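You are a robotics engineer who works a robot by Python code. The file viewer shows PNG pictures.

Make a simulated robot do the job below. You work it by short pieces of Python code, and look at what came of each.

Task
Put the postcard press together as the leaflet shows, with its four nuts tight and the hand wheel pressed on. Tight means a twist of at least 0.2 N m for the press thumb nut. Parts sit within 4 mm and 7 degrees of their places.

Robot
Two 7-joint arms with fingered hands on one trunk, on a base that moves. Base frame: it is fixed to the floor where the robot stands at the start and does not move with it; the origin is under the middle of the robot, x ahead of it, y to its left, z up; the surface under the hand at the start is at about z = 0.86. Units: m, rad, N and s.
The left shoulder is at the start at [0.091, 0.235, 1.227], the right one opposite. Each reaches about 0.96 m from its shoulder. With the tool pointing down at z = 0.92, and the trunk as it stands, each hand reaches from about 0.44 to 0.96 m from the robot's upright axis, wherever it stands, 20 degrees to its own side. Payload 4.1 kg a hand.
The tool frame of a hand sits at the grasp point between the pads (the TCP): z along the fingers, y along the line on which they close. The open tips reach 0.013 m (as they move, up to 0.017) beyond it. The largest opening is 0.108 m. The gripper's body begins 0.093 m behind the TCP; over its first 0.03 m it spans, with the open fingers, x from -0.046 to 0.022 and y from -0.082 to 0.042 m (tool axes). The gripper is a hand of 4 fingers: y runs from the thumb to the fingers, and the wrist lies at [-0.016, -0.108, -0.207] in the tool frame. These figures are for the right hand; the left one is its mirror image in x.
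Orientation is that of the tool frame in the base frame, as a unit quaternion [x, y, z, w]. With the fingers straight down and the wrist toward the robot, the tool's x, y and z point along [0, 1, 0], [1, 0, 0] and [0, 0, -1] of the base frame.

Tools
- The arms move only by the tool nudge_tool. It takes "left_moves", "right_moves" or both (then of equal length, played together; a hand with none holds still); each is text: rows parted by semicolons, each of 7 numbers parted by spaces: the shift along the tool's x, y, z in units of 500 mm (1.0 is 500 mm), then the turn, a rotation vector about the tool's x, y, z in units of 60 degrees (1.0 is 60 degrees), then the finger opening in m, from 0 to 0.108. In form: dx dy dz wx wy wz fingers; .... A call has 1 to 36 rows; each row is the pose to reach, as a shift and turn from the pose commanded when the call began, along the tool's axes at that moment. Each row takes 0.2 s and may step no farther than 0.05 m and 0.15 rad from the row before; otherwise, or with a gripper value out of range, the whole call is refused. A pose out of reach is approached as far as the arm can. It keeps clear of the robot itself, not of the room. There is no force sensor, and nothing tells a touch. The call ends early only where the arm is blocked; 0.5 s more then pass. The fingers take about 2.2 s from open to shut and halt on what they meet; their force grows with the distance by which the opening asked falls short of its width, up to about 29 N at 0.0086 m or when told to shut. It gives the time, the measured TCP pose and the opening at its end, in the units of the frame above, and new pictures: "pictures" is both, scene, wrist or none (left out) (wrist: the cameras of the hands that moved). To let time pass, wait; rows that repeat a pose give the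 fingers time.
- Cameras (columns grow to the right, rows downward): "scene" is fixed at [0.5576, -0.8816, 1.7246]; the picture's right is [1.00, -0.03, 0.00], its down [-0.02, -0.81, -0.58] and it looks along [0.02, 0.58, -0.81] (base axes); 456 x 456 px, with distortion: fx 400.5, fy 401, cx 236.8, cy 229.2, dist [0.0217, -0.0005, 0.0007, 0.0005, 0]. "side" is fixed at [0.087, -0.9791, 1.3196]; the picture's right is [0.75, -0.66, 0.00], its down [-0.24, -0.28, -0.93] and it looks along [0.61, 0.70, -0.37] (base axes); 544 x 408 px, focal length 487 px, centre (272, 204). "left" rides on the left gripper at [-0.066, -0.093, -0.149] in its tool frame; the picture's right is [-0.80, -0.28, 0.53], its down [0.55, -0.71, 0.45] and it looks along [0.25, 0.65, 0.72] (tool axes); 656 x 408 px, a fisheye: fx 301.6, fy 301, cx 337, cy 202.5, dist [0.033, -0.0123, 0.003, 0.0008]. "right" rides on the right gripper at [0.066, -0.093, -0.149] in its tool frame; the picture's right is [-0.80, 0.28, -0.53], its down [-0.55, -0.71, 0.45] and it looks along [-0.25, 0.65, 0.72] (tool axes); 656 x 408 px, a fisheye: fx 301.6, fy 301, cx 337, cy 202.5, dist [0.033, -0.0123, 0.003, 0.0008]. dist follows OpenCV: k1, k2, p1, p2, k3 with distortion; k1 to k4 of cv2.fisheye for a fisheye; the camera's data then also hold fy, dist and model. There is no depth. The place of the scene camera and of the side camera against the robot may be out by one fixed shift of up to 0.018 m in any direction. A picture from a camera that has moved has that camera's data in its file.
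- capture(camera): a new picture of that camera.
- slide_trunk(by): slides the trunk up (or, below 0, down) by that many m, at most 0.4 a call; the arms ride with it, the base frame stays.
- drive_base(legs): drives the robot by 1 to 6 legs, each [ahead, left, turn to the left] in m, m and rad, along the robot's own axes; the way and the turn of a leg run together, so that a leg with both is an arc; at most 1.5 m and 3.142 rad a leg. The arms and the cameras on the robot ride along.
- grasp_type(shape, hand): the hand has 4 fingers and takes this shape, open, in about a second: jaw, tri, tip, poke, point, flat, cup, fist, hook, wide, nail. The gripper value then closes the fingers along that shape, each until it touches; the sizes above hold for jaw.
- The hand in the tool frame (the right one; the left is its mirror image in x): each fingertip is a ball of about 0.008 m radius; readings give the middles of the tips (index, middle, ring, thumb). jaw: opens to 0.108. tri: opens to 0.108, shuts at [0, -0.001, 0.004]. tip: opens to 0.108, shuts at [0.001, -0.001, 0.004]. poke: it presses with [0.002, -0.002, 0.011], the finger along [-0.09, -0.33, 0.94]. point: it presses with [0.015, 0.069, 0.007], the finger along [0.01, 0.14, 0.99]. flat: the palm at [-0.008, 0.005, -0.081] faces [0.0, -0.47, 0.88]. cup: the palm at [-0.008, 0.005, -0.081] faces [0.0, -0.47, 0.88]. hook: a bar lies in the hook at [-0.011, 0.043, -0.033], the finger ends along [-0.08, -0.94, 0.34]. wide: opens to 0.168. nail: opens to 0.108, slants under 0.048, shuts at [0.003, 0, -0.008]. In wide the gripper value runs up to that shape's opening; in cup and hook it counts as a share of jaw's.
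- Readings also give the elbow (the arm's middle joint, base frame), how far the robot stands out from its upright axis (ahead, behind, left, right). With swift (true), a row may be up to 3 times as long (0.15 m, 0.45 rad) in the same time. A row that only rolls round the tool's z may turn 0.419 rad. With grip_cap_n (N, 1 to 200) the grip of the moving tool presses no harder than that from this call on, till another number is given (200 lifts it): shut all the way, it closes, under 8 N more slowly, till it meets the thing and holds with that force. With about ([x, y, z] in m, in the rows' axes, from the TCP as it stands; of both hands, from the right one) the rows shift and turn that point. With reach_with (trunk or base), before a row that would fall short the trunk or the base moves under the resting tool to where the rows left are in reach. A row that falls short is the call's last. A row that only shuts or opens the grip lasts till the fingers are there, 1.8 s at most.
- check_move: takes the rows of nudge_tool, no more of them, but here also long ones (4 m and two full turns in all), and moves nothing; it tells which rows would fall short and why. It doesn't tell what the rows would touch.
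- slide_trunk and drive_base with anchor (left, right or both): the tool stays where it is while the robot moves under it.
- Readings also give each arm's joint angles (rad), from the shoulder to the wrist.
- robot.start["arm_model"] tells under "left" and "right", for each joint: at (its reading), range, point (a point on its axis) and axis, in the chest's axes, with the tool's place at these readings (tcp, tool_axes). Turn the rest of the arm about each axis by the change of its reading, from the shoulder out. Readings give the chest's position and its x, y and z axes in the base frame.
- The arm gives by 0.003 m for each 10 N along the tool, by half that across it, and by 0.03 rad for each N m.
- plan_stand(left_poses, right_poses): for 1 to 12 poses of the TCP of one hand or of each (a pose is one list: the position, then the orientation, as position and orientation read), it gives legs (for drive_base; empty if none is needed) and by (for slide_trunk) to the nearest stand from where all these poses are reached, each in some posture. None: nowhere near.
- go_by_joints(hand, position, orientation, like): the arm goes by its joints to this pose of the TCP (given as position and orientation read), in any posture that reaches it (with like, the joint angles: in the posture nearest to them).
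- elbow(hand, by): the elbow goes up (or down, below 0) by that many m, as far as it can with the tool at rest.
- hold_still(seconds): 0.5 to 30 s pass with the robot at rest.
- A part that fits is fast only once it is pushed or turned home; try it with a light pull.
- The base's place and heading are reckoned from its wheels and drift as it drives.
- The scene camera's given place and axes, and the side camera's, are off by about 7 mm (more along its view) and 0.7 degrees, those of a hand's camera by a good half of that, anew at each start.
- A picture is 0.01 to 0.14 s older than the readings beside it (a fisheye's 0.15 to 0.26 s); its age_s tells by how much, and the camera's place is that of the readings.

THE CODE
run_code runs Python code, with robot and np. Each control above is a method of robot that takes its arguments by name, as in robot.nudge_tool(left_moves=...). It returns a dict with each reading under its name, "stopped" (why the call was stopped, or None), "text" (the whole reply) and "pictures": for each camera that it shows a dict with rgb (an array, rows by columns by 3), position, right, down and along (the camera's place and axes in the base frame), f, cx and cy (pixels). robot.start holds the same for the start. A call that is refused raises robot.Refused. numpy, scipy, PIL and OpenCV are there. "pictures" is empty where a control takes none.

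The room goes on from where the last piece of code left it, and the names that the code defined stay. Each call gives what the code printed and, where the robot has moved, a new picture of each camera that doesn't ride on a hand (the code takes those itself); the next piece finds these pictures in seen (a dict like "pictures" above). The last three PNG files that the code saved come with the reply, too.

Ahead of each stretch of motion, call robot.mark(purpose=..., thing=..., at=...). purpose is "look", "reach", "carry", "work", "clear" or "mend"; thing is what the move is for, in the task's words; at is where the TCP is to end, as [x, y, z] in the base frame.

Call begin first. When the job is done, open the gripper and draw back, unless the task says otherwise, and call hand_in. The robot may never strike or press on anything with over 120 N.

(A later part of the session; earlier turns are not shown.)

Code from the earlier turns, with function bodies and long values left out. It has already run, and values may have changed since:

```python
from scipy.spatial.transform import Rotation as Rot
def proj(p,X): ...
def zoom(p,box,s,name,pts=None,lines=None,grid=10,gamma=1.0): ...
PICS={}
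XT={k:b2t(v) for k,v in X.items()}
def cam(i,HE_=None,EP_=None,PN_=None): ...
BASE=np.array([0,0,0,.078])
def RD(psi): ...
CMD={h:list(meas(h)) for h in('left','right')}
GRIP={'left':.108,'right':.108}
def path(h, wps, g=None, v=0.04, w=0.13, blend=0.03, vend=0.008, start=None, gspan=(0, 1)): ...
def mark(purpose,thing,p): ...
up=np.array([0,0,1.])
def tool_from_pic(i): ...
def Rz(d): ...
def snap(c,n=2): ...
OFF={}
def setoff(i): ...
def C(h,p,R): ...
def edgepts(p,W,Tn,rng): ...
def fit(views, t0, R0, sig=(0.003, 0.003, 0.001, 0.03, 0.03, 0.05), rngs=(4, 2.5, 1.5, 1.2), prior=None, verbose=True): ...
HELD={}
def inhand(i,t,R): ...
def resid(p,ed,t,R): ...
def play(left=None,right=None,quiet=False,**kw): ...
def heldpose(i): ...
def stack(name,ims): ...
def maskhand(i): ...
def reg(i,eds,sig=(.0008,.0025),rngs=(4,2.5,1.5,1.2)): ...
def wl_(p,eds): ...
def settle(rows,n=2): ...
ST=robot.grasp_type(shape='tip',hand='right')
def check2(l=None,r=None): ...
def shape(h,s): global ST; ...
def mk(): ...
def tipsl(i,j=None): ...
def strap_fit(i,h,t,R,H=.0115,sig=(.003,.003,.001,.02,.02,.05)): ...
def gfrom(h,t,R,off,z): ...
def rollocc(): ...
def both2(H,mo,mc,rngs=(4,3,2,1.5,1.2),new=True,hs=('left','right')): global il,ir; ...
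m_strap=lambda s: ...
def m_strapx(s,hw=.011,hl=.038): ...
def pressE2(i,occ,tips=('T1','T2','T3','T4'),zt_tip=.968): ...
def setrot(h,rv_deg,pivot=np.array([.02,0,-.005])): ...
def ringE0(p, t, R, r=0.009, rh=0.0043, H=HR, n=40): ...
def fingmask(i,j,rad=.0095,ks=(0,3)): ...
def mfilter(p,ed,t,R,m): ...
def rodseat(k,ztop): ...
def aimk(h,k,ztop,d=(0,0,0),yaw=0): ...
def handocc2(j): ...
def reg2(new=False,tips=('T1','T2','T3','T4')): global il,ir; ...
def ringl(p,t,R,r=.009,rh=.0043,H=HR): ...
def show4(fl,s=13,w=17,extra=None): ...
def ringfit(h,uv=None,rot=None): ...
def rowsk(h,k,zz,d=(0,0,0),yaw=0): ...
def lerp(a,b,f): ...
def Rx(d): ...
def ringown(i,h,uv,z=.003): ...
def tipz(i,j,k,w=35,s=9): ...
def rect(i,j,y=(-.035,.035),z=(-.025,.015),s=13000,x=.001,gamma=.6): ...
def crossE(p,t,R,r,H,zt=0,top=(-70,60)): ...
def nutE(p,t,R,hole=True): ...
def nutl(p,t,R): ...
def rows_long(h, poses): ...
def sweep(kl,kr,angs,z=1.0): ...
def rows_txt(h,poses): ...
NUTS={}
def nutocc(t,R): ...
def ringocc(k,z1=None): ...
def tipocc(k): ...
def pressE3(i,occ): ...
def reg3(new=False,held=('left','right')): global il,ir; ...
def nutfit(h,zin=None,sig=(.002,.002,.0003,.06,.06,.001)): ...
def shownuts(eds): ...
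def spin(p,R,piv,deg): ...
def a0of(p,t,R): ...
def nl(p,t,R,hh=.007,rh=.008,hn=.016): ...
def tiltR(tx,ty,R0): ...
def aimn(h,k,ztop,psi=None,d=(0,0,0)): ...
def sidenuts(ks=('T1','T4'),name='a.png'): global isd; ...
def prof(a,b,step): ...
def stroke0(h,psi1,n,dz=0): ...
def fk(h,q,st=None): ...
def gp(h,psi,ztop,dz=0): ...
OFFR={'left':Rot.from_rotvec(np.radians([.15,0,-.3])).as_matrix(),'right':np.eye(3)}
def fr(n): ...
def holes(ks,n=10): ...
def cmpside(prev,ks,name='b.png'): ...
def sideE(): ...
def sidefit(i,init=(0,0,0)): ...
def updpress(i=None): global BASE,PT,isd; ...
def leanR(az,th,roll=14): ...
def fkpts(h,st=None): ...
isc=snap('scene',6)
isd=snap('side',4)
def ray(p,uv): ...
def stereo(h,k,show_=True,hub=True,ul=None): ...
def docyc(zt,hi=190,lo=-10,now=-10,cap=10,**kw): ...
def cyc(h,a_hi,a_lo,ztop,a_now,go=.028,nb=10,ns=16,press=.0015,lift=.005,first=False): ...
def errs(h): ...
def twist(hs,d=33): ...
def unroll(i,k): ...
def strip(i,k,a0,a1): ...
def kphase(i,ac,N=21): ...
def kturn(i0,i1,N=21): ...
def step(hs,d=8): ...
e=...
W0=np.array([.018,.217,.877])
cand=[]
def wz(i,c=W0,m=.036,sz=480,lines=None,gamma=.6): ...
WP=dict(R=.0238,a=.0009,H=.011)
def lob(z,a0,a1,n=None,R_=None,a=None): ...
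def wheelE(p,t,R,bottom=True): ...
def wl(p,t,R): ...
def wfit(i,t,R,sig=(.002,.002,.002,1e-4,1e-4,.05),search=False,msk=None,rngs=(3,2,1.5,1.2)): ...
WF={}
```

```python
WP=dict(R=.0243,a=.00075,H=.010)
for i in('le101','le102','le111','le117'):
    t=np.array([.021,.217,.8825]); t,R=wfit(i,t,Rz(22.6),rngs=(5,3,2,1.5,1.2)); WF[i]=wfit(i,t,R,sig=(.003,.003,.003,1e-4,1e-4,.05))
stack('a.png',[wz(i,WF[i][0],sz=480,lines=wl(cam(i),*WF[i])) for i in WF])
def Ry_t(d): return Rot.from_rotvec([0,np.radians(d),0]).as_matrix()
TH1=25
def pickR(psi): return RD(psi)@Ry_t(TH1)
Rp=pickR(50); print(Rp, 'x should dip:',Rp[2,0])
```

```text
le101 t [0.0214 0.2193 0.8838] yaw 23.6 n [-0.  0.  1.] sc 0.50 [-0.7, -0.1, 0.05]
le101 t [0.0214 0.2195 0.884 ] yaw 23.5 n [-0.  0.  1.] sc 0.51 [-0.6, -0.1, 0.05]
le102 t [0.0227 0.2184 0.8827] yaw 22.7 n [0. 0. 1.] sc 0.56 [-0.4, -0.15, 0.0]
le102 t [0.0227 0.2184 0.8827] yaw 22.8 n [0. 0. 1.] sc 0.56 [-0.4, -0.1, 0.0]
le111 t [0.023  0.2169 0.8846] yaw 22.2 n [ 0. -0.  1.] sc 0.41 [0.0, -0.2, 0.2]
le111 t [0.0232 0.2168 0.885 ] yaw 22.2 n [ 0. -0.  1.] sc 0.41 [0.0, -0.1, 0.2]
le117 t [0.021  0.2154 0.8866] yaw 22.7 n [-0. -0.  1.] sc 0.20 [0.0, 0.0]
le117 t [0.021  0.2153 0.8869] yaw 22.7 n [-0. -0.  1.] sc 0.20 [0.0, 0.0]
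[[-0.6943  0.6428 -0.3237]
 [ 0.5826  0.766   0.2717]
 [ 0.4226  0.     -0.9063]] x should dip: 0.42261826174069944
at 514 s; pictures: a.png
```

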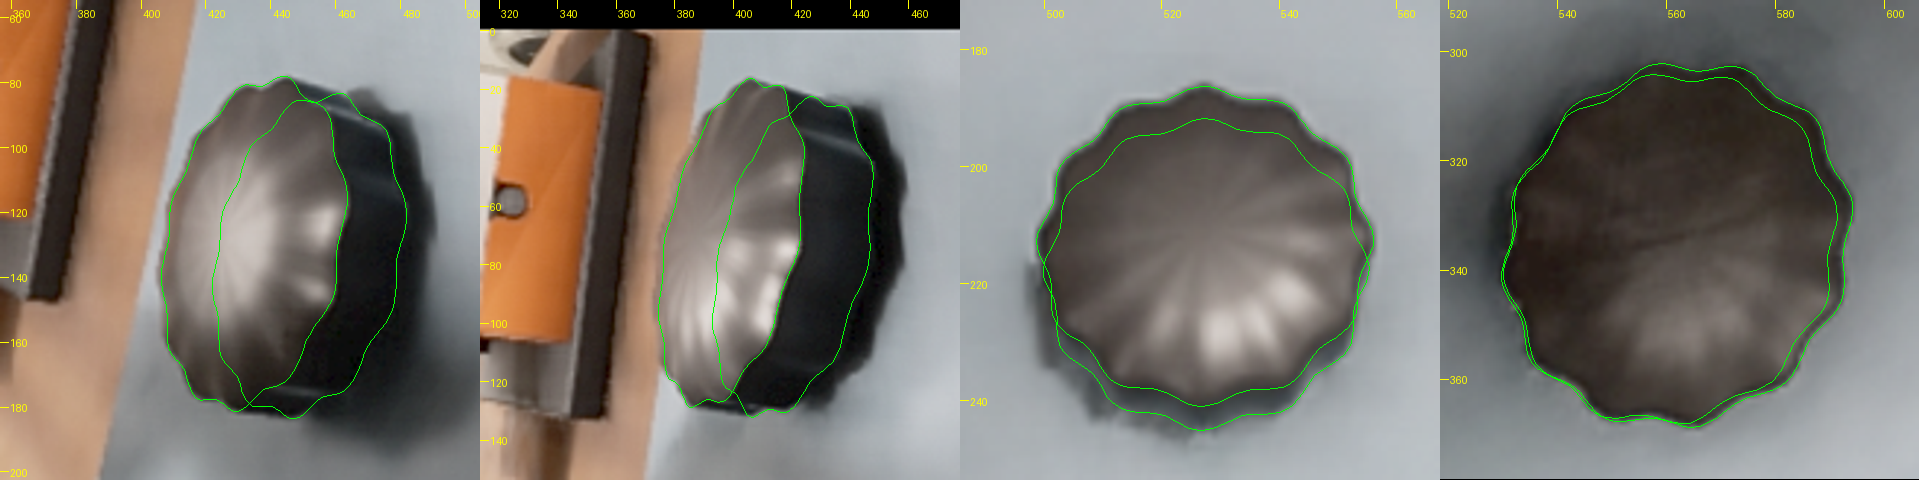

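```python
TH1=22
def pickR(psi): return RD(psi)@Ry_t(-TH1)
WC=np.array([.0215,.217,.883]); Rp=pickR(52.7)
wt=np.array([.0015-.0045*np.sin(np.radians(TH1)),.0007,.006-.0045*np.cos(np.radians(TH1))])   # wheel top centre in the tool
tcpw=WC-Rp@wt; print(tcpw)
def shaft():
    Rb=Rz(np.degrees(BASE[2])); a=-Rb[:,1]; c=(XT['T3']+XT['T4'])/2; c=np.r_[c[:2],.8925]+a*.011
    return c,a,Rb   # centre on the block's outer face, outward axis
def placeR(phi=4):
    c,a,Rb=shaft(); R=Rb@RD(0)@Ry_t(90-TH1)
    return Rot.from_rotvec(-a*np.radians(phi)).as_matrix()@R
Rq=placeR(); print(Rq,shaft()[:2]); print('n at pick',Rp.T@up,'n at place',Rq.T@shaft()[1])
OFF['right']=(np.array([.001,.0015,.001]),np.eye(3)); OFF['left']=(np.array([.001,.001,.0]),OFFR['left'])
pl0,Rl0=CMD['left']; pr0,Rr0=CMD['right']; GL,GR=GRIP['left'],GRIP['right']; GRIP['left']=.032; GRIP['right']=.028
pre=C('right',tcpw-Rp[:,2]*.012+[0,0,.03],Rp)
l=[(pl0,Rl0,.032)]+path('left',[(pl0+[0,0,.035],None),(np.array([.0,.25,1.02]),RD(-108)),(np.array([.04,.42,.99]),RD(-95))],blend=.02)
r=[(pr0,Rr0,.028)]+settle(path('right',[(pr0+[0,0,.04],None),(np.array([-.02,.03,1.03]),RD(35)),(np.array([.005,.17,1.02]),RD(48)@Ry_t(-14)),(pre[0]+[-.004,0,.04],pre[1]),pre],g=.060,gspan=(.3,.8),blend=.02,v=.032),2)
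GRIP['left'],GRIP['right']=GL,GR
print(len(l),len(r)); c,a,Rb=shaft()
more=[(*C('right',tcpw,Rp),.06),(*C('right',tcpw+[0,0,.06],Rp),.04),(np.array([-.03,.12,1.04]),RD(35),.04),(np.array([-.03,0,1.05]),RD(15)@Ry_t(30),.04),(np.array([-.01,-.14,1.03]),Rq,.04),(c+a*.06,Rq,.04),(c+a*.018,Rq,.04)]
check2(l,r+more)
```

```text
[0.0204 0.217  0.8846]
[[ 0.0759  0.9971  0.0017]
 [ 0.3725 -0.0299  0.9276]
 [ 0.9249 -0.0698 -0.3737]] (array([-0.0089, -0.0892,  0.8925]), array([-0.03  , -0.9995, -0.    ]))
n at pick [-0.3746  0.     -0.9272] n at place [-0.3746 -0.     -0.9272]
14 18
every row is in reach
at 514 s; pictures: scene, side
```

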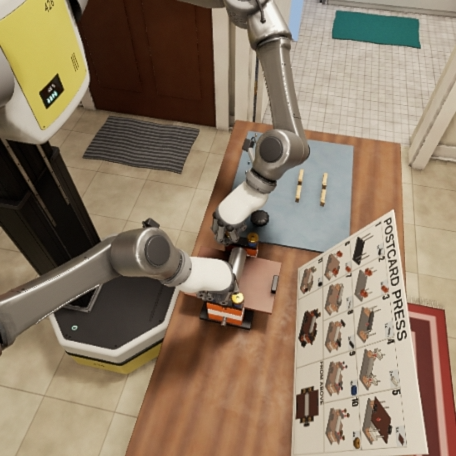

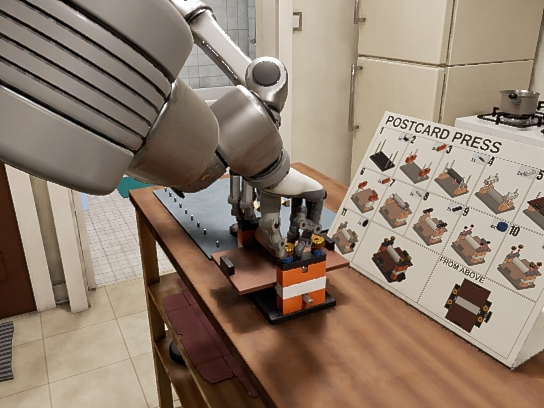

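```python
mark('clear','press thumb nuts',pr0+[0,0,.04]); play(l[:1],r[:1],quiet=True)
mark('reach','hand wheel',C('right',tcpw,Rp)[0]); play(l[1:],[r[0]]+r[1:],grip_cap_n=12)
for k in('T1','T2','T3','T4'): NUTS[k]=.9812
il=snap('left'); ir=snap('right'); updpress(); holes(('T1','T2','T3','T4'))
P_,A_=fkpts('right'); print(P_[3:],A_[5]); print(ST['right_fingertips'])
msk=maskhand(ir); wR=wfit(ir,WC,Rz(22.7),sig=(.003,.003,.0003,1e-4,1e-4,.05),msk=msk,rngs=(5,3,2,1.5,1.2))
stack('a.png',[wz(ir,wR[0],m=.055,sz=900,lines=wl(cam(ir),*wR)),wz(il,wR[0],m=.07,sz=900,lines=wl(cam(il),*wR))])
```

```text
left p [0.0404 0.4183 0.9926] psi -95.1 zax [ 0.0023 -0.0038 -1.    ] err mm [ 0.4 -1.7  2.6] deg [-0.22 -0.13 -0.12] w 0.0321 q [ 1.42  1.06 -2.    1.51 -0.44  0.7   1.42] stop None
right p [0.0182 0.221  0.9275] psi 52.5 zax [ 0.2933 -0.2256 -0.929 ] err mm [ 0.4 -0.2  0.7] deg [ 0.15  0.25 -0.19] w 0.0597 q [ 1.    0.6  -1.57  1.96  0.21 -1.13  0.87] stop None
press moved [-2.67 -1.94 -0.97]
T1 hole [244.95 209.5 ] centroid 245.02 209.52 sc 15.2
T2 hole [271.42 204.36] centroid 271.29 204.43 sc 15.1
T3 hole [286.34 245.7 ] centroid 286.16 245.65 sc 17.7
T4 hole [315.9  238.68] centroid 316.04 238.62 sc 16.9
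[[-0.1487 -0.1581  1.1834]
 [-0.1299 -0.0586  1.1398]
 [-0.0997  0.1728  1.1271]
 [-0.0664  0.1892  1.0865]
 [ 0.0161  0.2213  0.9296]] [0.7071 0.226  0.67  ]
[[0.0103, 0.0369, 0.0041], [-0.0093, 0.0381, 0.0034], [-0.0279, -0.0077, -0.0603], [-0.0042, -0.0388, 0.0024]]
ri119 t [0.018  0.2154 0.8831] yaw 22.4 n [-0. -0.  1.] sc 0.39 [-0.5, -0.1, 0.1]
at 521 s; pictures: scene, side, a.png
```

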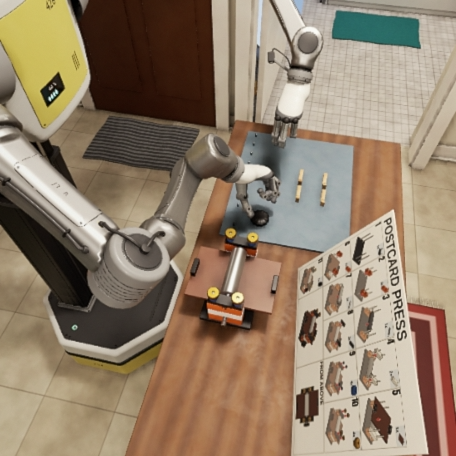

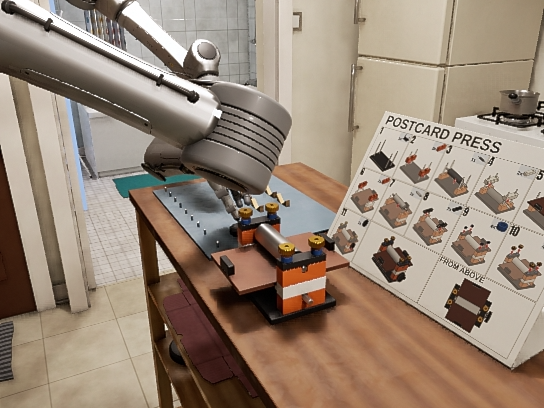

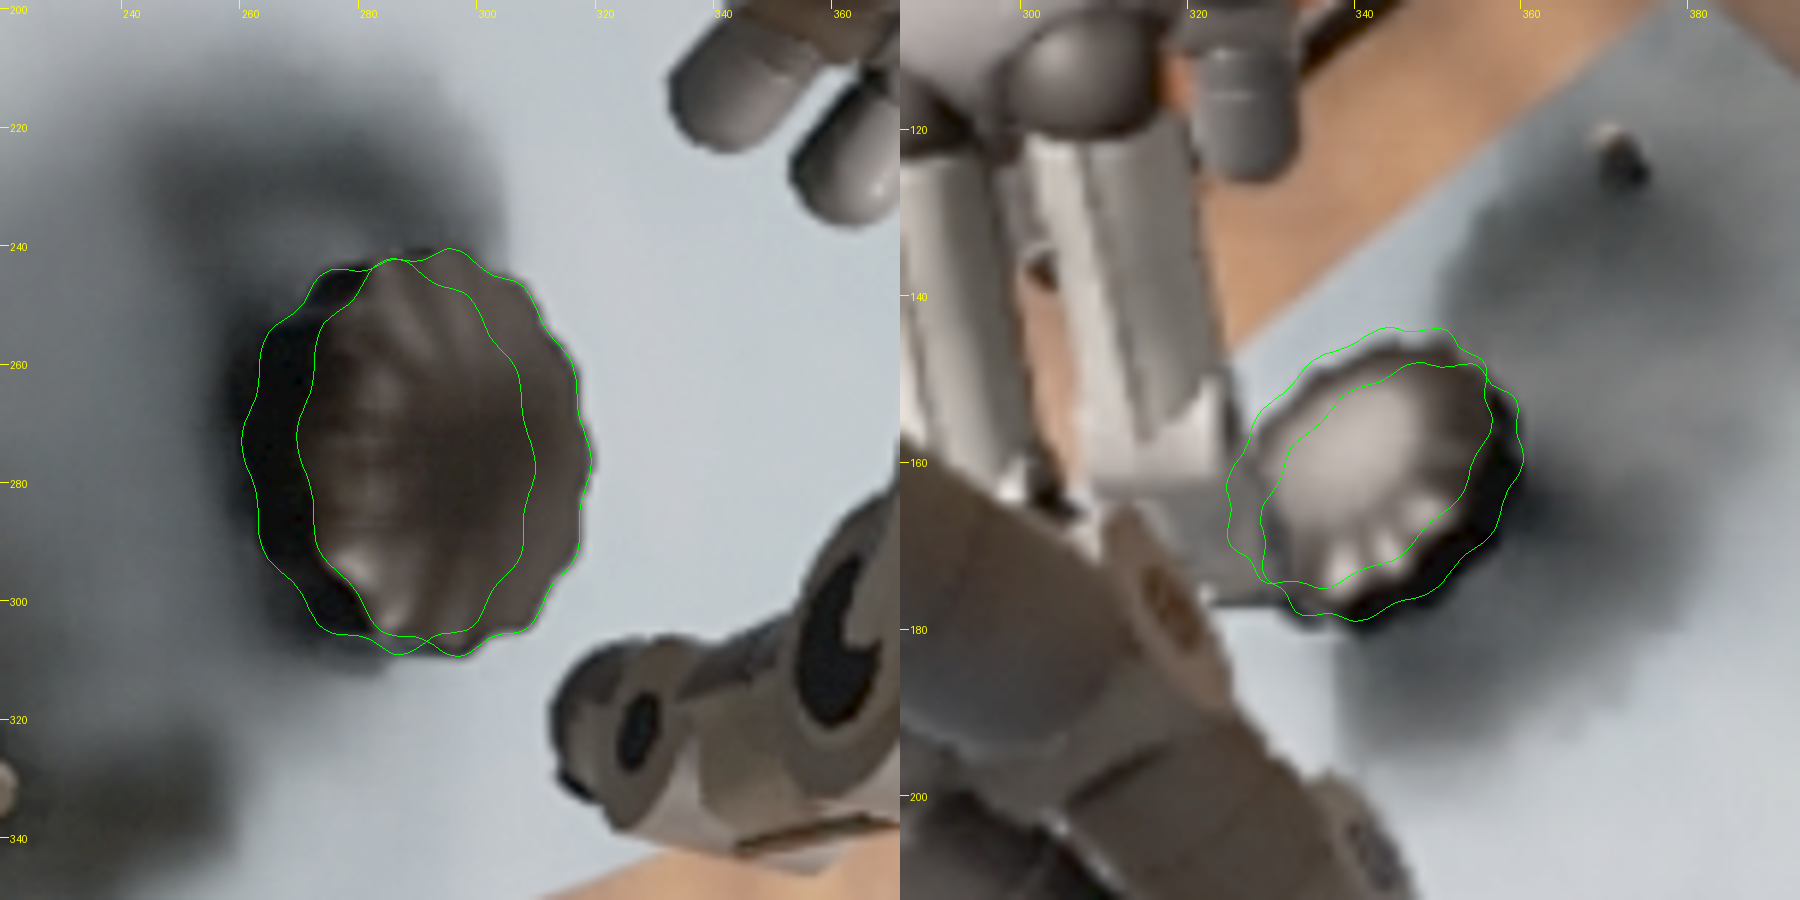

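```python
print(tool_from_pic(ir)[0])
w2=wfit(ir,*wR,sig=(.004,.004,.004,1e-4,1e-4,.05),msk=msk); w2=wfit(ir,*w2,sig=(.004,.004,.004,1e-4,1e-4,.05),msk=msk)
e=pressE3(ir,[]); print(sum(len(x[0]) for x in e)); reg(ir,e); print(tool_from_pic(ir)[0])
w3=wfit(ir,*wR,sig=(.003,.003,.0003,1e-4,1e-4,.05),msk=msk,rngs=(5,3,2,1.5,1.2))
zoom(cam(ir),(0,0,656,408),2.6,'a.png',lines=wl_(cam(ir),e)+wl(cam(ir),*w3),gamma=.7,grid=50)
isc=snap('scene',6); ws=wfit(isc,WC,Rz(22.7),sig=(.003,.003,.0001,1e-4,1e-4,.001),rngs=(2,1.5,1.2)); wz(isc,ws[0],sz=700,lines=wl(cam(isc),*ws)).save('b.png')
```

```text
[0.0161 0.22   0.9266]
ri119 t [0.0171 0.2155 0.8842] yaw 22.1 n [-0. -0.  1.] sc 0.38 [-0.05, 0.0, 0.1]
ri119 t [0.0171 0.2155 0.8842] yaw 22.1 n [-0. -0.  1.] sc 0.37 [0.0, -0.1, 0.1]
0
Traceback (most recent call last):
  File "code223", line 3, in <module>
    e=pressE3(ir,[]); print(sum(len(x[0]) for x in e)); reg(ir,e); print(tool_from_pic(ir)[0])
                                                        ~~~^^^^^^
  File "code38", line 18, in reg
    t,R=fit([(p,[(W-c,Tn) for W,Tn in eds])],c,np.eye(3),sig=[sig[0]]*3+[sig[1]]*3,rngs=rngs,verbose=False)
        ~~~^^^^^^^^^^^^^^^^^^^^^^^^^^^^^^^^^^^^^^^^^^^^^^^^^^^^^^^^^^^^^^^^^^^^^^^^^^^^^^^^^^^^^^^^^^^^^^^^
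  File "code19", line 24, in fit
    V=[(p,np.vstack([e[0] for e in ed]),np.vstack([e[1] for e in ed])) for p,ed in views]
          ~~~~~~~~~^^^^^^^^^^^^^^^^^^^^
ValueError: need at least one array to concatenate
at 521 s; pictures: none, as the robot has not moved
```

```python
setoff(ir); wc=np.array([.0174,.2155,.8840]); tg=C('right',wc-Rp@wt,Rp); print(tg[0]-CMD['right'][0])
l=settle(path('right',[(tg[0]+[-.001,0,.02],tg[1]),(tg[0]+[0,0,.001],tg[1])],blend=.008,v=.014),2)
mark('reach','hand wheel',tg[0]); play(right=l); print(ST['right_fingertips'])
ir=snap('right'); il=snap('left'); msk=maskhand(ir); w2=wfit(ir,wc,w2[1],sig=(.003,.003,.003,1e-4,1e-4,.05),msk=msk,rngs=(5,3,2,1.5,1.2)); inhand(ir,*w2); print('wanted',wt*1000)
stack('a.png',[wz(ir,w2[0],m=.05,sz=900,lines=wl(cam(ir),*w2)),wz(il,w2[0],m=.06,sz=900)])
```

```text
ri119 true [0.0161 0.22   0.9266] cmd-true mm [1.7 1.2 0.2] deg(tool) [ 0.11 -0.46 -0.38]
[ 0.0002 -0.0045 -0.0409]
right p [0.0183 0.2151 0.8869] psi 52.9 zax [ 0.3003 -0.2315 -0.9253] err mm [ 0.2 -1.6  0.1] deg [ 0.11  0.14 -0.07] w 0.0597 q [ 0.94  0.57 -1.6   1.87  0.14 -1.07  0.86] stop None
[[0.0103, 0.0369, 0.0041], [-0.0093, 0.0381, 0.0034], [-0.0279, -0.0077, -0.0603], [-0.0042, -0.0388, 0.0024]]
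ri120 t [0.016  0.2148 0.8833] yaw 21.9 n [-0. -0.  1.] sc 0.55 [0.1]
in tool [ 0.4 -1.9  2.7] rot [  23.28  -13.51 -119.31]
wanted [-0.1857  0.7     1.8277]
at 522 s; pictures: scene, side, a.png
```

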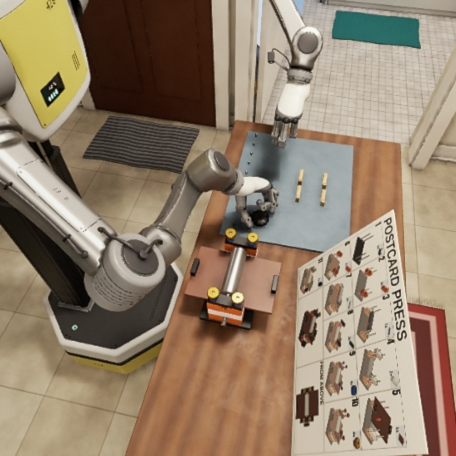

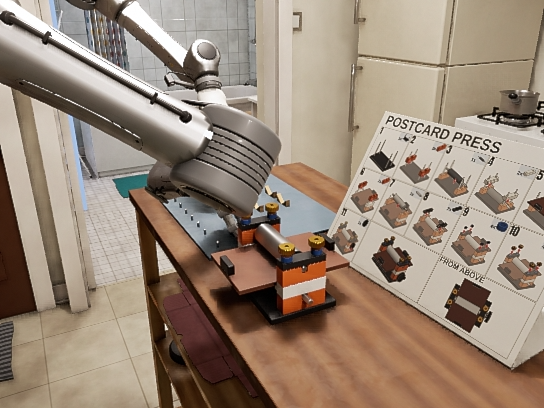

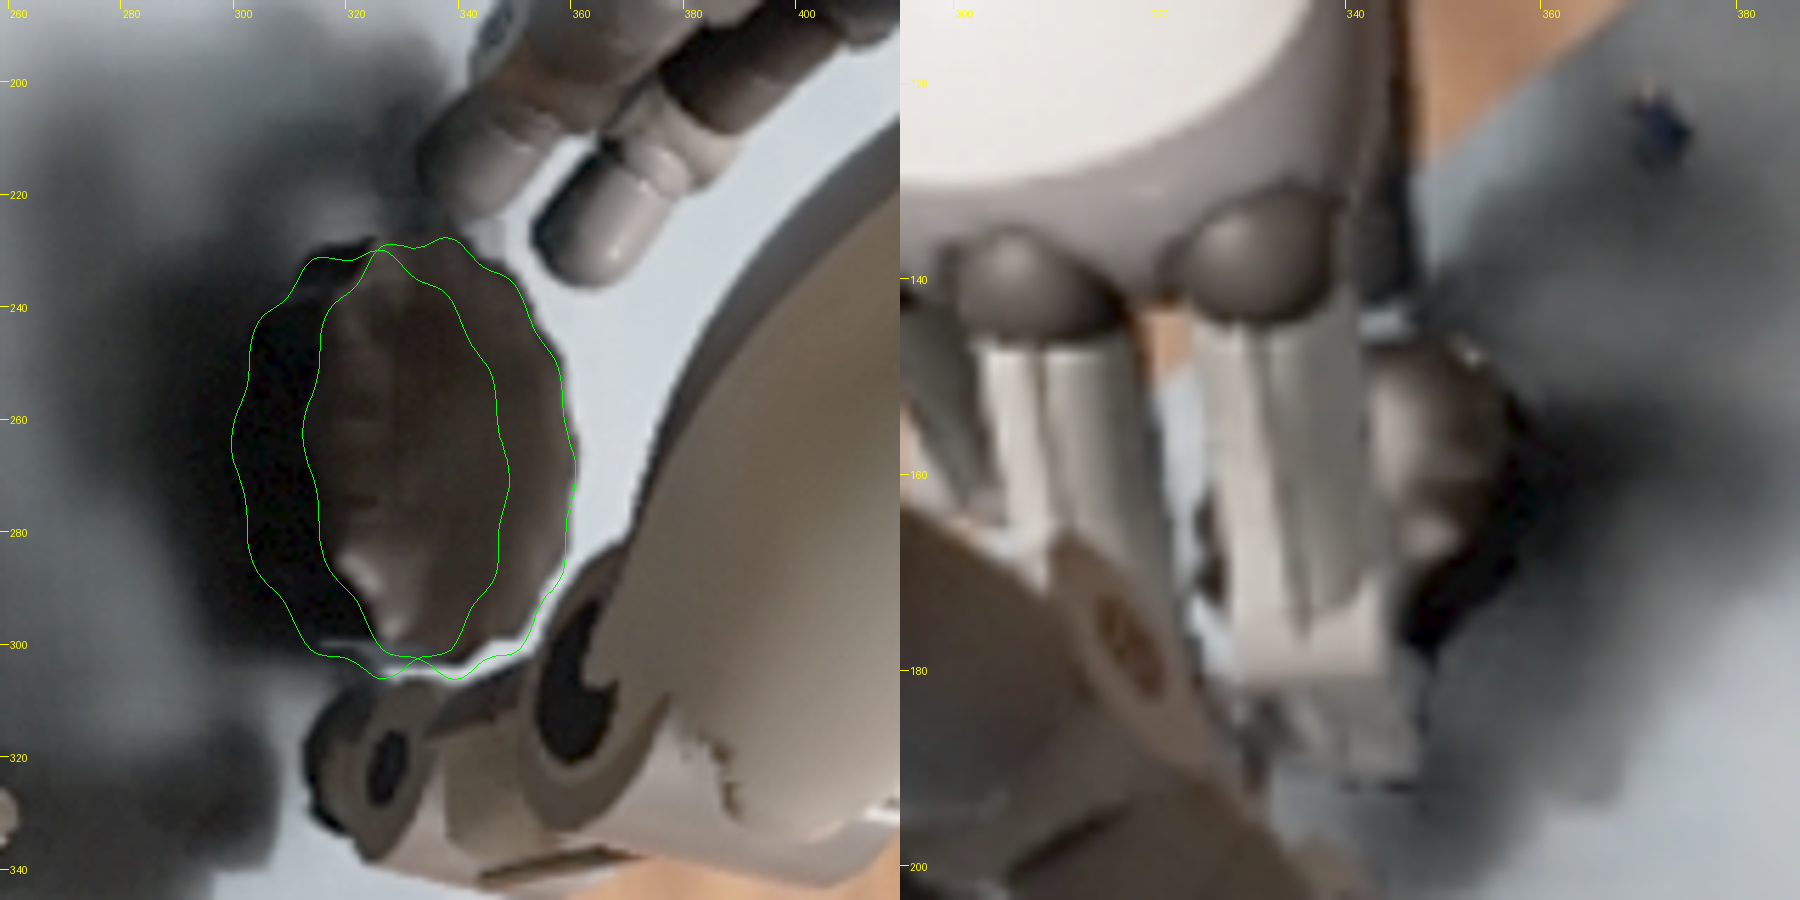

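```python
msk=fingmask(ir,ir,.007,ks=(0,1,3)); w2=wfit(ir,w2[0]+[.001,.001,0],w2[1],sig=(.003,.003,.003,1e-4,1e-4,.05),msk=msk,rngs=(4,3,2,1.5,1.2)); w2=wfit(ir,*w2,sig=(.003,.003,.003,1e-4,1e-4,.05),msk=msk); inhand(ir,*w2); print(tool_from_pic(ir)[0])
wz(ir,w2[0],m=.045,sz=1000,lines=wl(cam(ir),*w2),gamma=.45).save('a.png')
```

```text
ri120 t [0.0169 0.2162 0.8831] yaw 22.4 n [-0. -0.  1.] sc 0.43 [0.0, -0.1, 0.3]
ri120 t [0.017  0.2162 0.8831] yaw 22.4 n [-0. -0.  1.] sc 0.43 [0.0, -0.1, 0.3]
in tool [ 0.5 -0.3  2.9] rot [  23.17  -13.59 -118.78]
[0.0166 0.2168 0.886 ]
at 522 s; pictures: a.png
```

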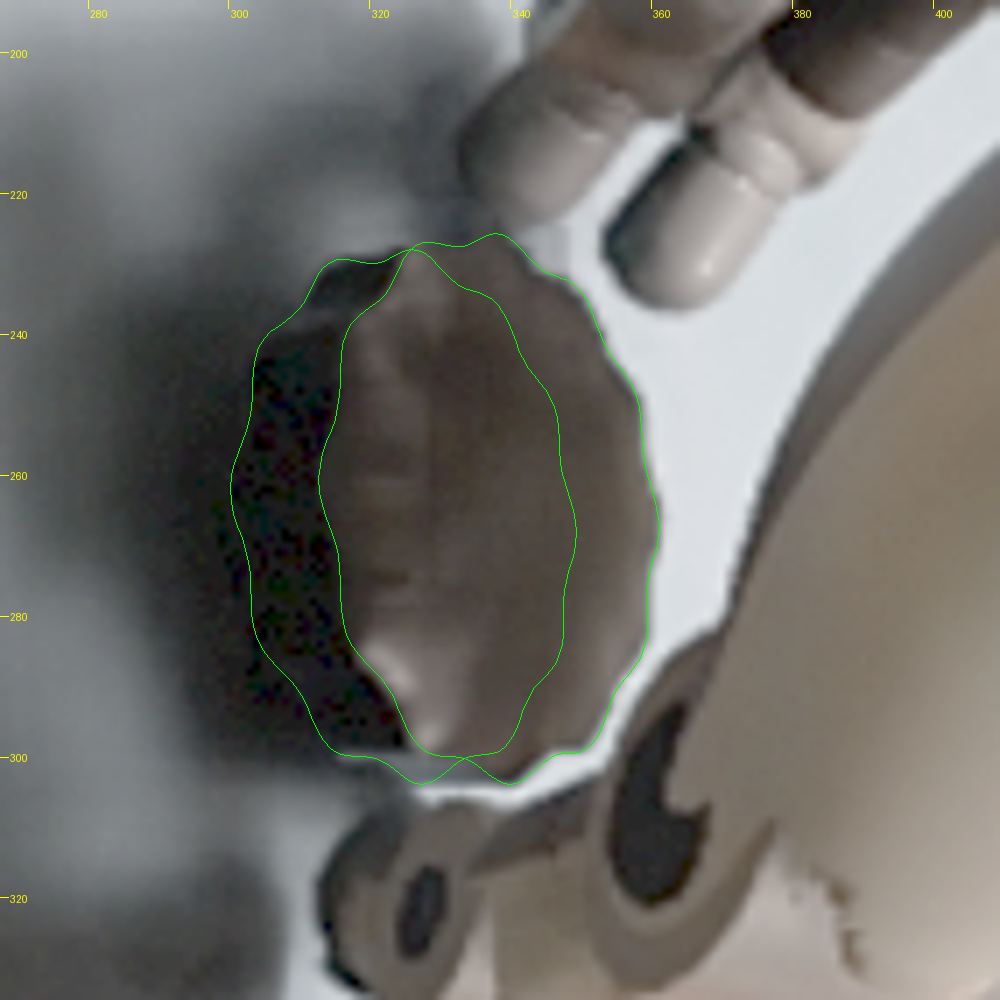

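```python
p0,R0=CMD['right']; p1=p0+R0@np.array([.0008,-.0006,0])-[0,0,.0009]
play(right=[(p1,R0,.054),(p1,R0,0),(p1,R0,0),(p1,R0,0)],grip_cap_n=12); print(ST['right_fingertips'])
def wheelhand(sig=(.002,.002,.002,.06,.06,.06),name='a.png'):
    global wP
    msk=fingmask(ir,ir,.008,ks=(0,1,3)); wP=wfit(ir,*heldpose(ir),sig=sig,msk=msk,rngs=(4,3,2,1.5,1.2)); wP=wfit(ir,*wP,sig=sig,msk=msk); inhand(ir,*wP); n=HELD['right'][1][:,2]
    print('n in tool',n.round(3),'lean %.1f side %.1f'%(np.degrees(np.arctan2(-n[0],-n[2])),np.degrees(np.arcsin(n[1]))))
    if name: wz(ir,wP[0],m=.045,sz=1000,lines=wl(cam(ir),*wP),gamma=.45).save(name)
ir=snap('right',3); wheelhand()
```

```text
right p [0.0186 0.2161 0.8873] psi 52.9 zax [ 0.3003 -0.2315 -0.9253] err mm [ 1.6 -0.5  1.7] deg [ 0.11  0.14 -0.07] w 0.0439 q [ 0.93  0.57 -1.6   1.87  0.13 -1.07  0.87] stop None
[[0.0097, 0.0288, 0.0043], [-0.0096, 0.0297, 0.0037], [-0.0263, -0.0067, -0.0691], [-0.0017, -0.0299, 0.0031]]
ri121 t [0.0154 0.2143 0.8859] yaw 21.3 n [-0.014  0.02   1.   ] sc 0.48 [0.0, -0.1, 0.05]
ri121 t [0.0147 0.2142 0.8865] yaw 20.9 n [-0.01   0.023  1.   ] sc 0.48 [0.0, -0.1, 0.1]
in tool [ 0.8 -1.6 -1. ] rot [  22.62  -11.76 -120.41]
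n in tool [-0.358  0.009 -0.934] lean 21.0 side 0.5
at 524 s; pictures: scene, side, a.png
```

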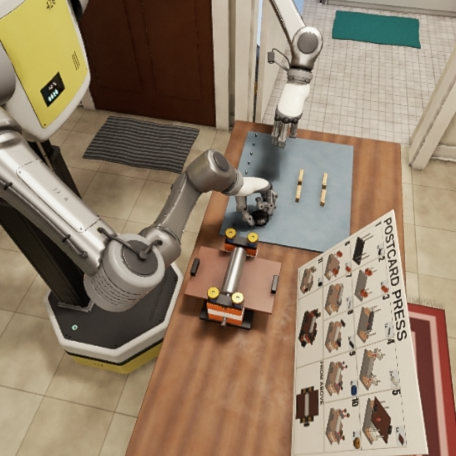

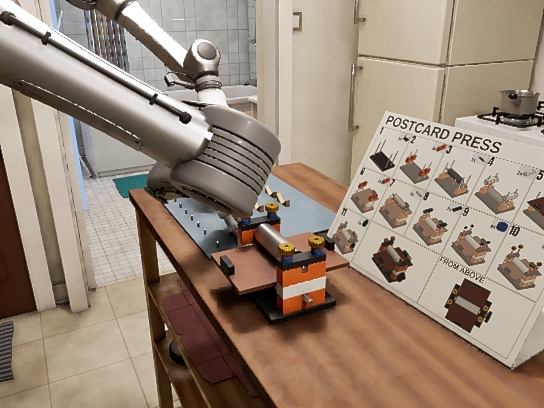

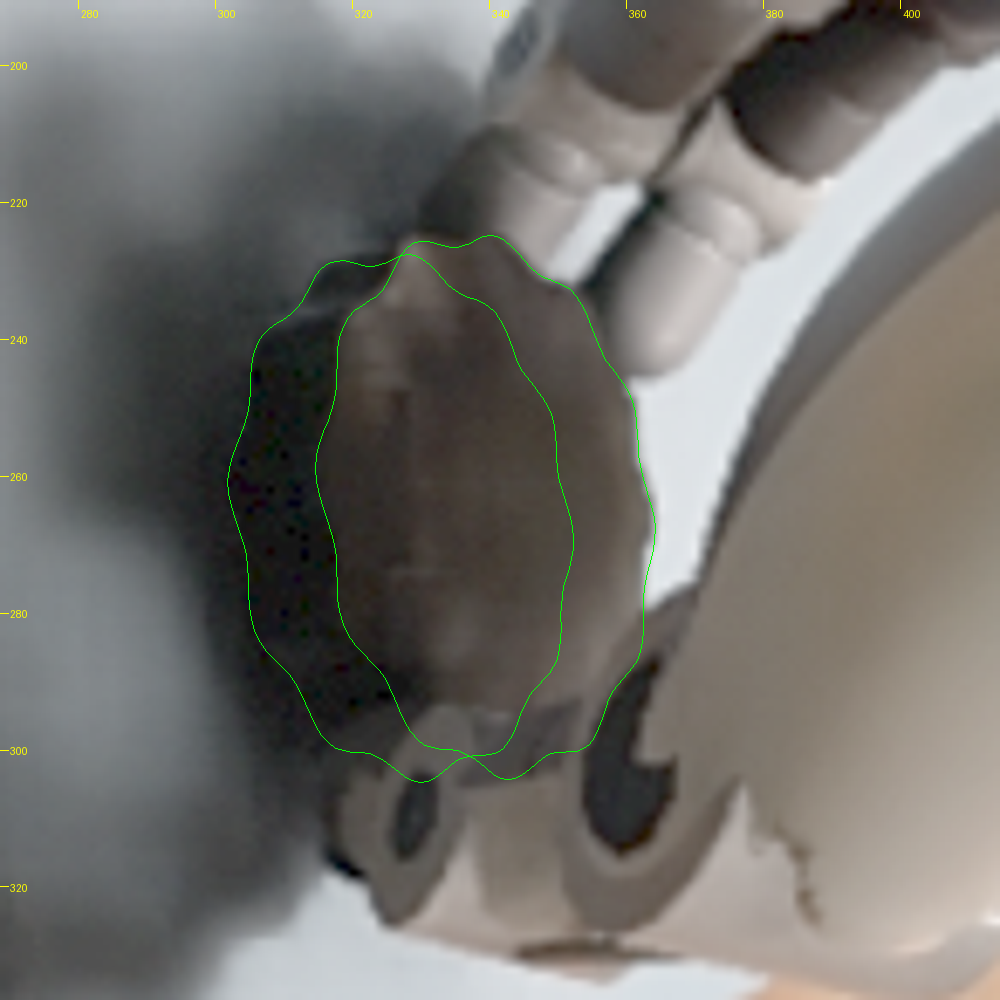

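```python
t,R=heldpose(ir); pr=cam(ir); d=t-pr['position']; t=pr['position']+d*(.8835-pr['position'][2])/d[2]; inhand(ir,t,R)
OFF['right']=(np.array([.001,.0015,.001]),np.eye(3))
c,a,Rb=shaft(); Rq=placeR(4); p0,R0=CMD['right']
r=settle(path('right',[(p0+[0,0,.07],None),(np.array([-.005,.16,1.025]),RD(42)@Ry_t(-5)),(np.array([-.015,.02,1.045]),RD(20)@Ry_t(32)),(np.array([-.010,-.145,1.02]),Rq)],blend=.02,v=.032),2)
shape('left','fist'); print(ST['left_fingertips'],ST['left_width']); GRIP['left']=0
def braceR(pitch=14):
    c,a,Rb=shaft(); return Rb@RD(-90)@Rx(-pitch)
RB_=braceR(); print(RB_)
pl0,Rl0=CMD['left']; l=[(pl0,Rl0,0)]*8+settle(path('left',[(np.array([.0,.27,.985]),None),(np.array([-.012,.185,.955]),RB_)],blend=.02,v=.028),2)
print(len(l),len(r)); ok=check2(l,r)
```

```text
in tool [-1.1  1.   3. ] rot [  22.62  -11.76 -120.41]
[[-0.0077, 0.0176, -0.016], [0.0108, -0.0082, -0.0552], [0.0265, -0.0111, -0.0631], [-0.0087, 0.0233, -0.0279]] 0.0002
[[ 0.9996 -0.0265 -0.0066]
 [-0.0273 -0.9699 -0.2418]
 [ 0.      0.2419 -0.9703]]
21 21
every row is in reach
at 526 s; pictures: scene, side
```

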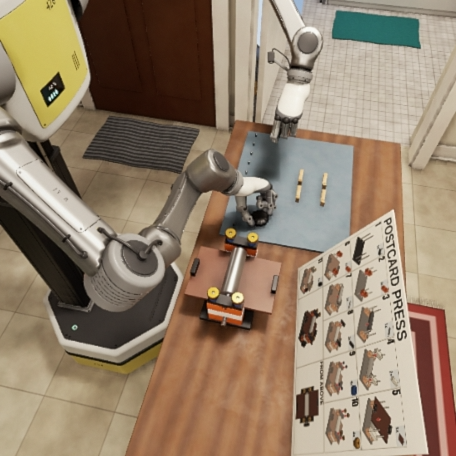

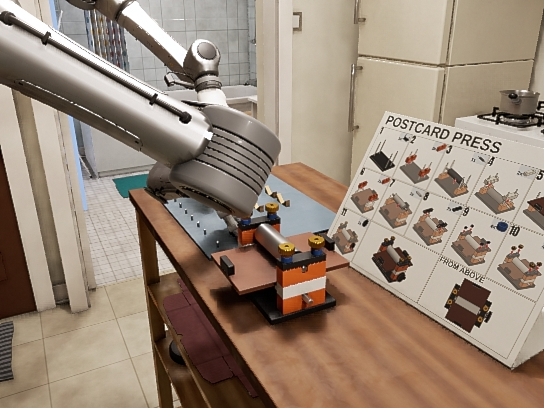

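```python
mark('carry','hand wheel',c+a*.03); play(l,r); print(ST['left_fingertips'],ST['right_fingertips'])
il=snap('left',4); ir=snap('right',4); updpress(); isc=snap('scene',4)
wheelhand(name=None)
stack('a.png',[wz(ir,wP[0],m=.045,sz=900,lines=wl(cam(ir),*wP),gamma=.5),wz(il,wP[0],m=.045,sz=900,gamma=.4)])
stack('b.png',[zoom(cam(il),(0,0,656,408),1.4,None,grid=50,gamma=.7),zoom(cam(ir),(0,0,656,408),1.4,None,grid=50,gamma=.7)])
```

```text
left p [-0.0151  0.1844  0.9575] psi -91.6 zax [-0.0135 -0.2389 -0.9709] err mm [-3.1 -0.6  2.5] deg [ 0.17  0.38 -0.12] w 0.0002 q [ 1.28  0.74 -1.84  1.61 -0.39  0.3   1.54] stop None
right p [-0.0107 -0.1453  1.0207] psi -1.6 zax [-0.0003  0.9269 -0.3752] err mm [-0.7 -0.3  0.7] deg [-0.1  -0.03 -0.01] w 0.0428 q [ 0.11  1.3  -0.39  1.76  2.51 -0.56 -0.03] stop None
[[-0.0085, 0.0161, -0.0134], [0.0105, -0.007, -0.0601], [0.0268, -0.0104, -0.0667], [-0.0082, 0.0193, -0.0266]] [[0.0097, 0.0288, 0.0043], [-0.0086, 0.0299, 0.0039], [-0.0266, -0.0038, -0.0713], [-0.0017, -0.0299, 0.0031]]
press moved [ 3.99 -3.92 -5.05]
ri122 t [-0.0108 -0.1435  1.0192] yaw 27.4 n [-0.016 -0.999  0.039] sc 0.44 [-0.1, -0.1, 0.0]
ri122 t [-0.0109 -0.1437  1.0194] yaw 27.5 n [-0.016 -0.999  0.037] sc 0.42 [-0.1, -0.1, 0.1]
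in tool [ 0.  -0.6  1.1] rot [  21.62  -10.73 -121.15]
n in tool [-0.339  0.014 -0.941] lean 19.8 side 0.8
at 532 s; pictures: scene, side, a.png, b.png
```

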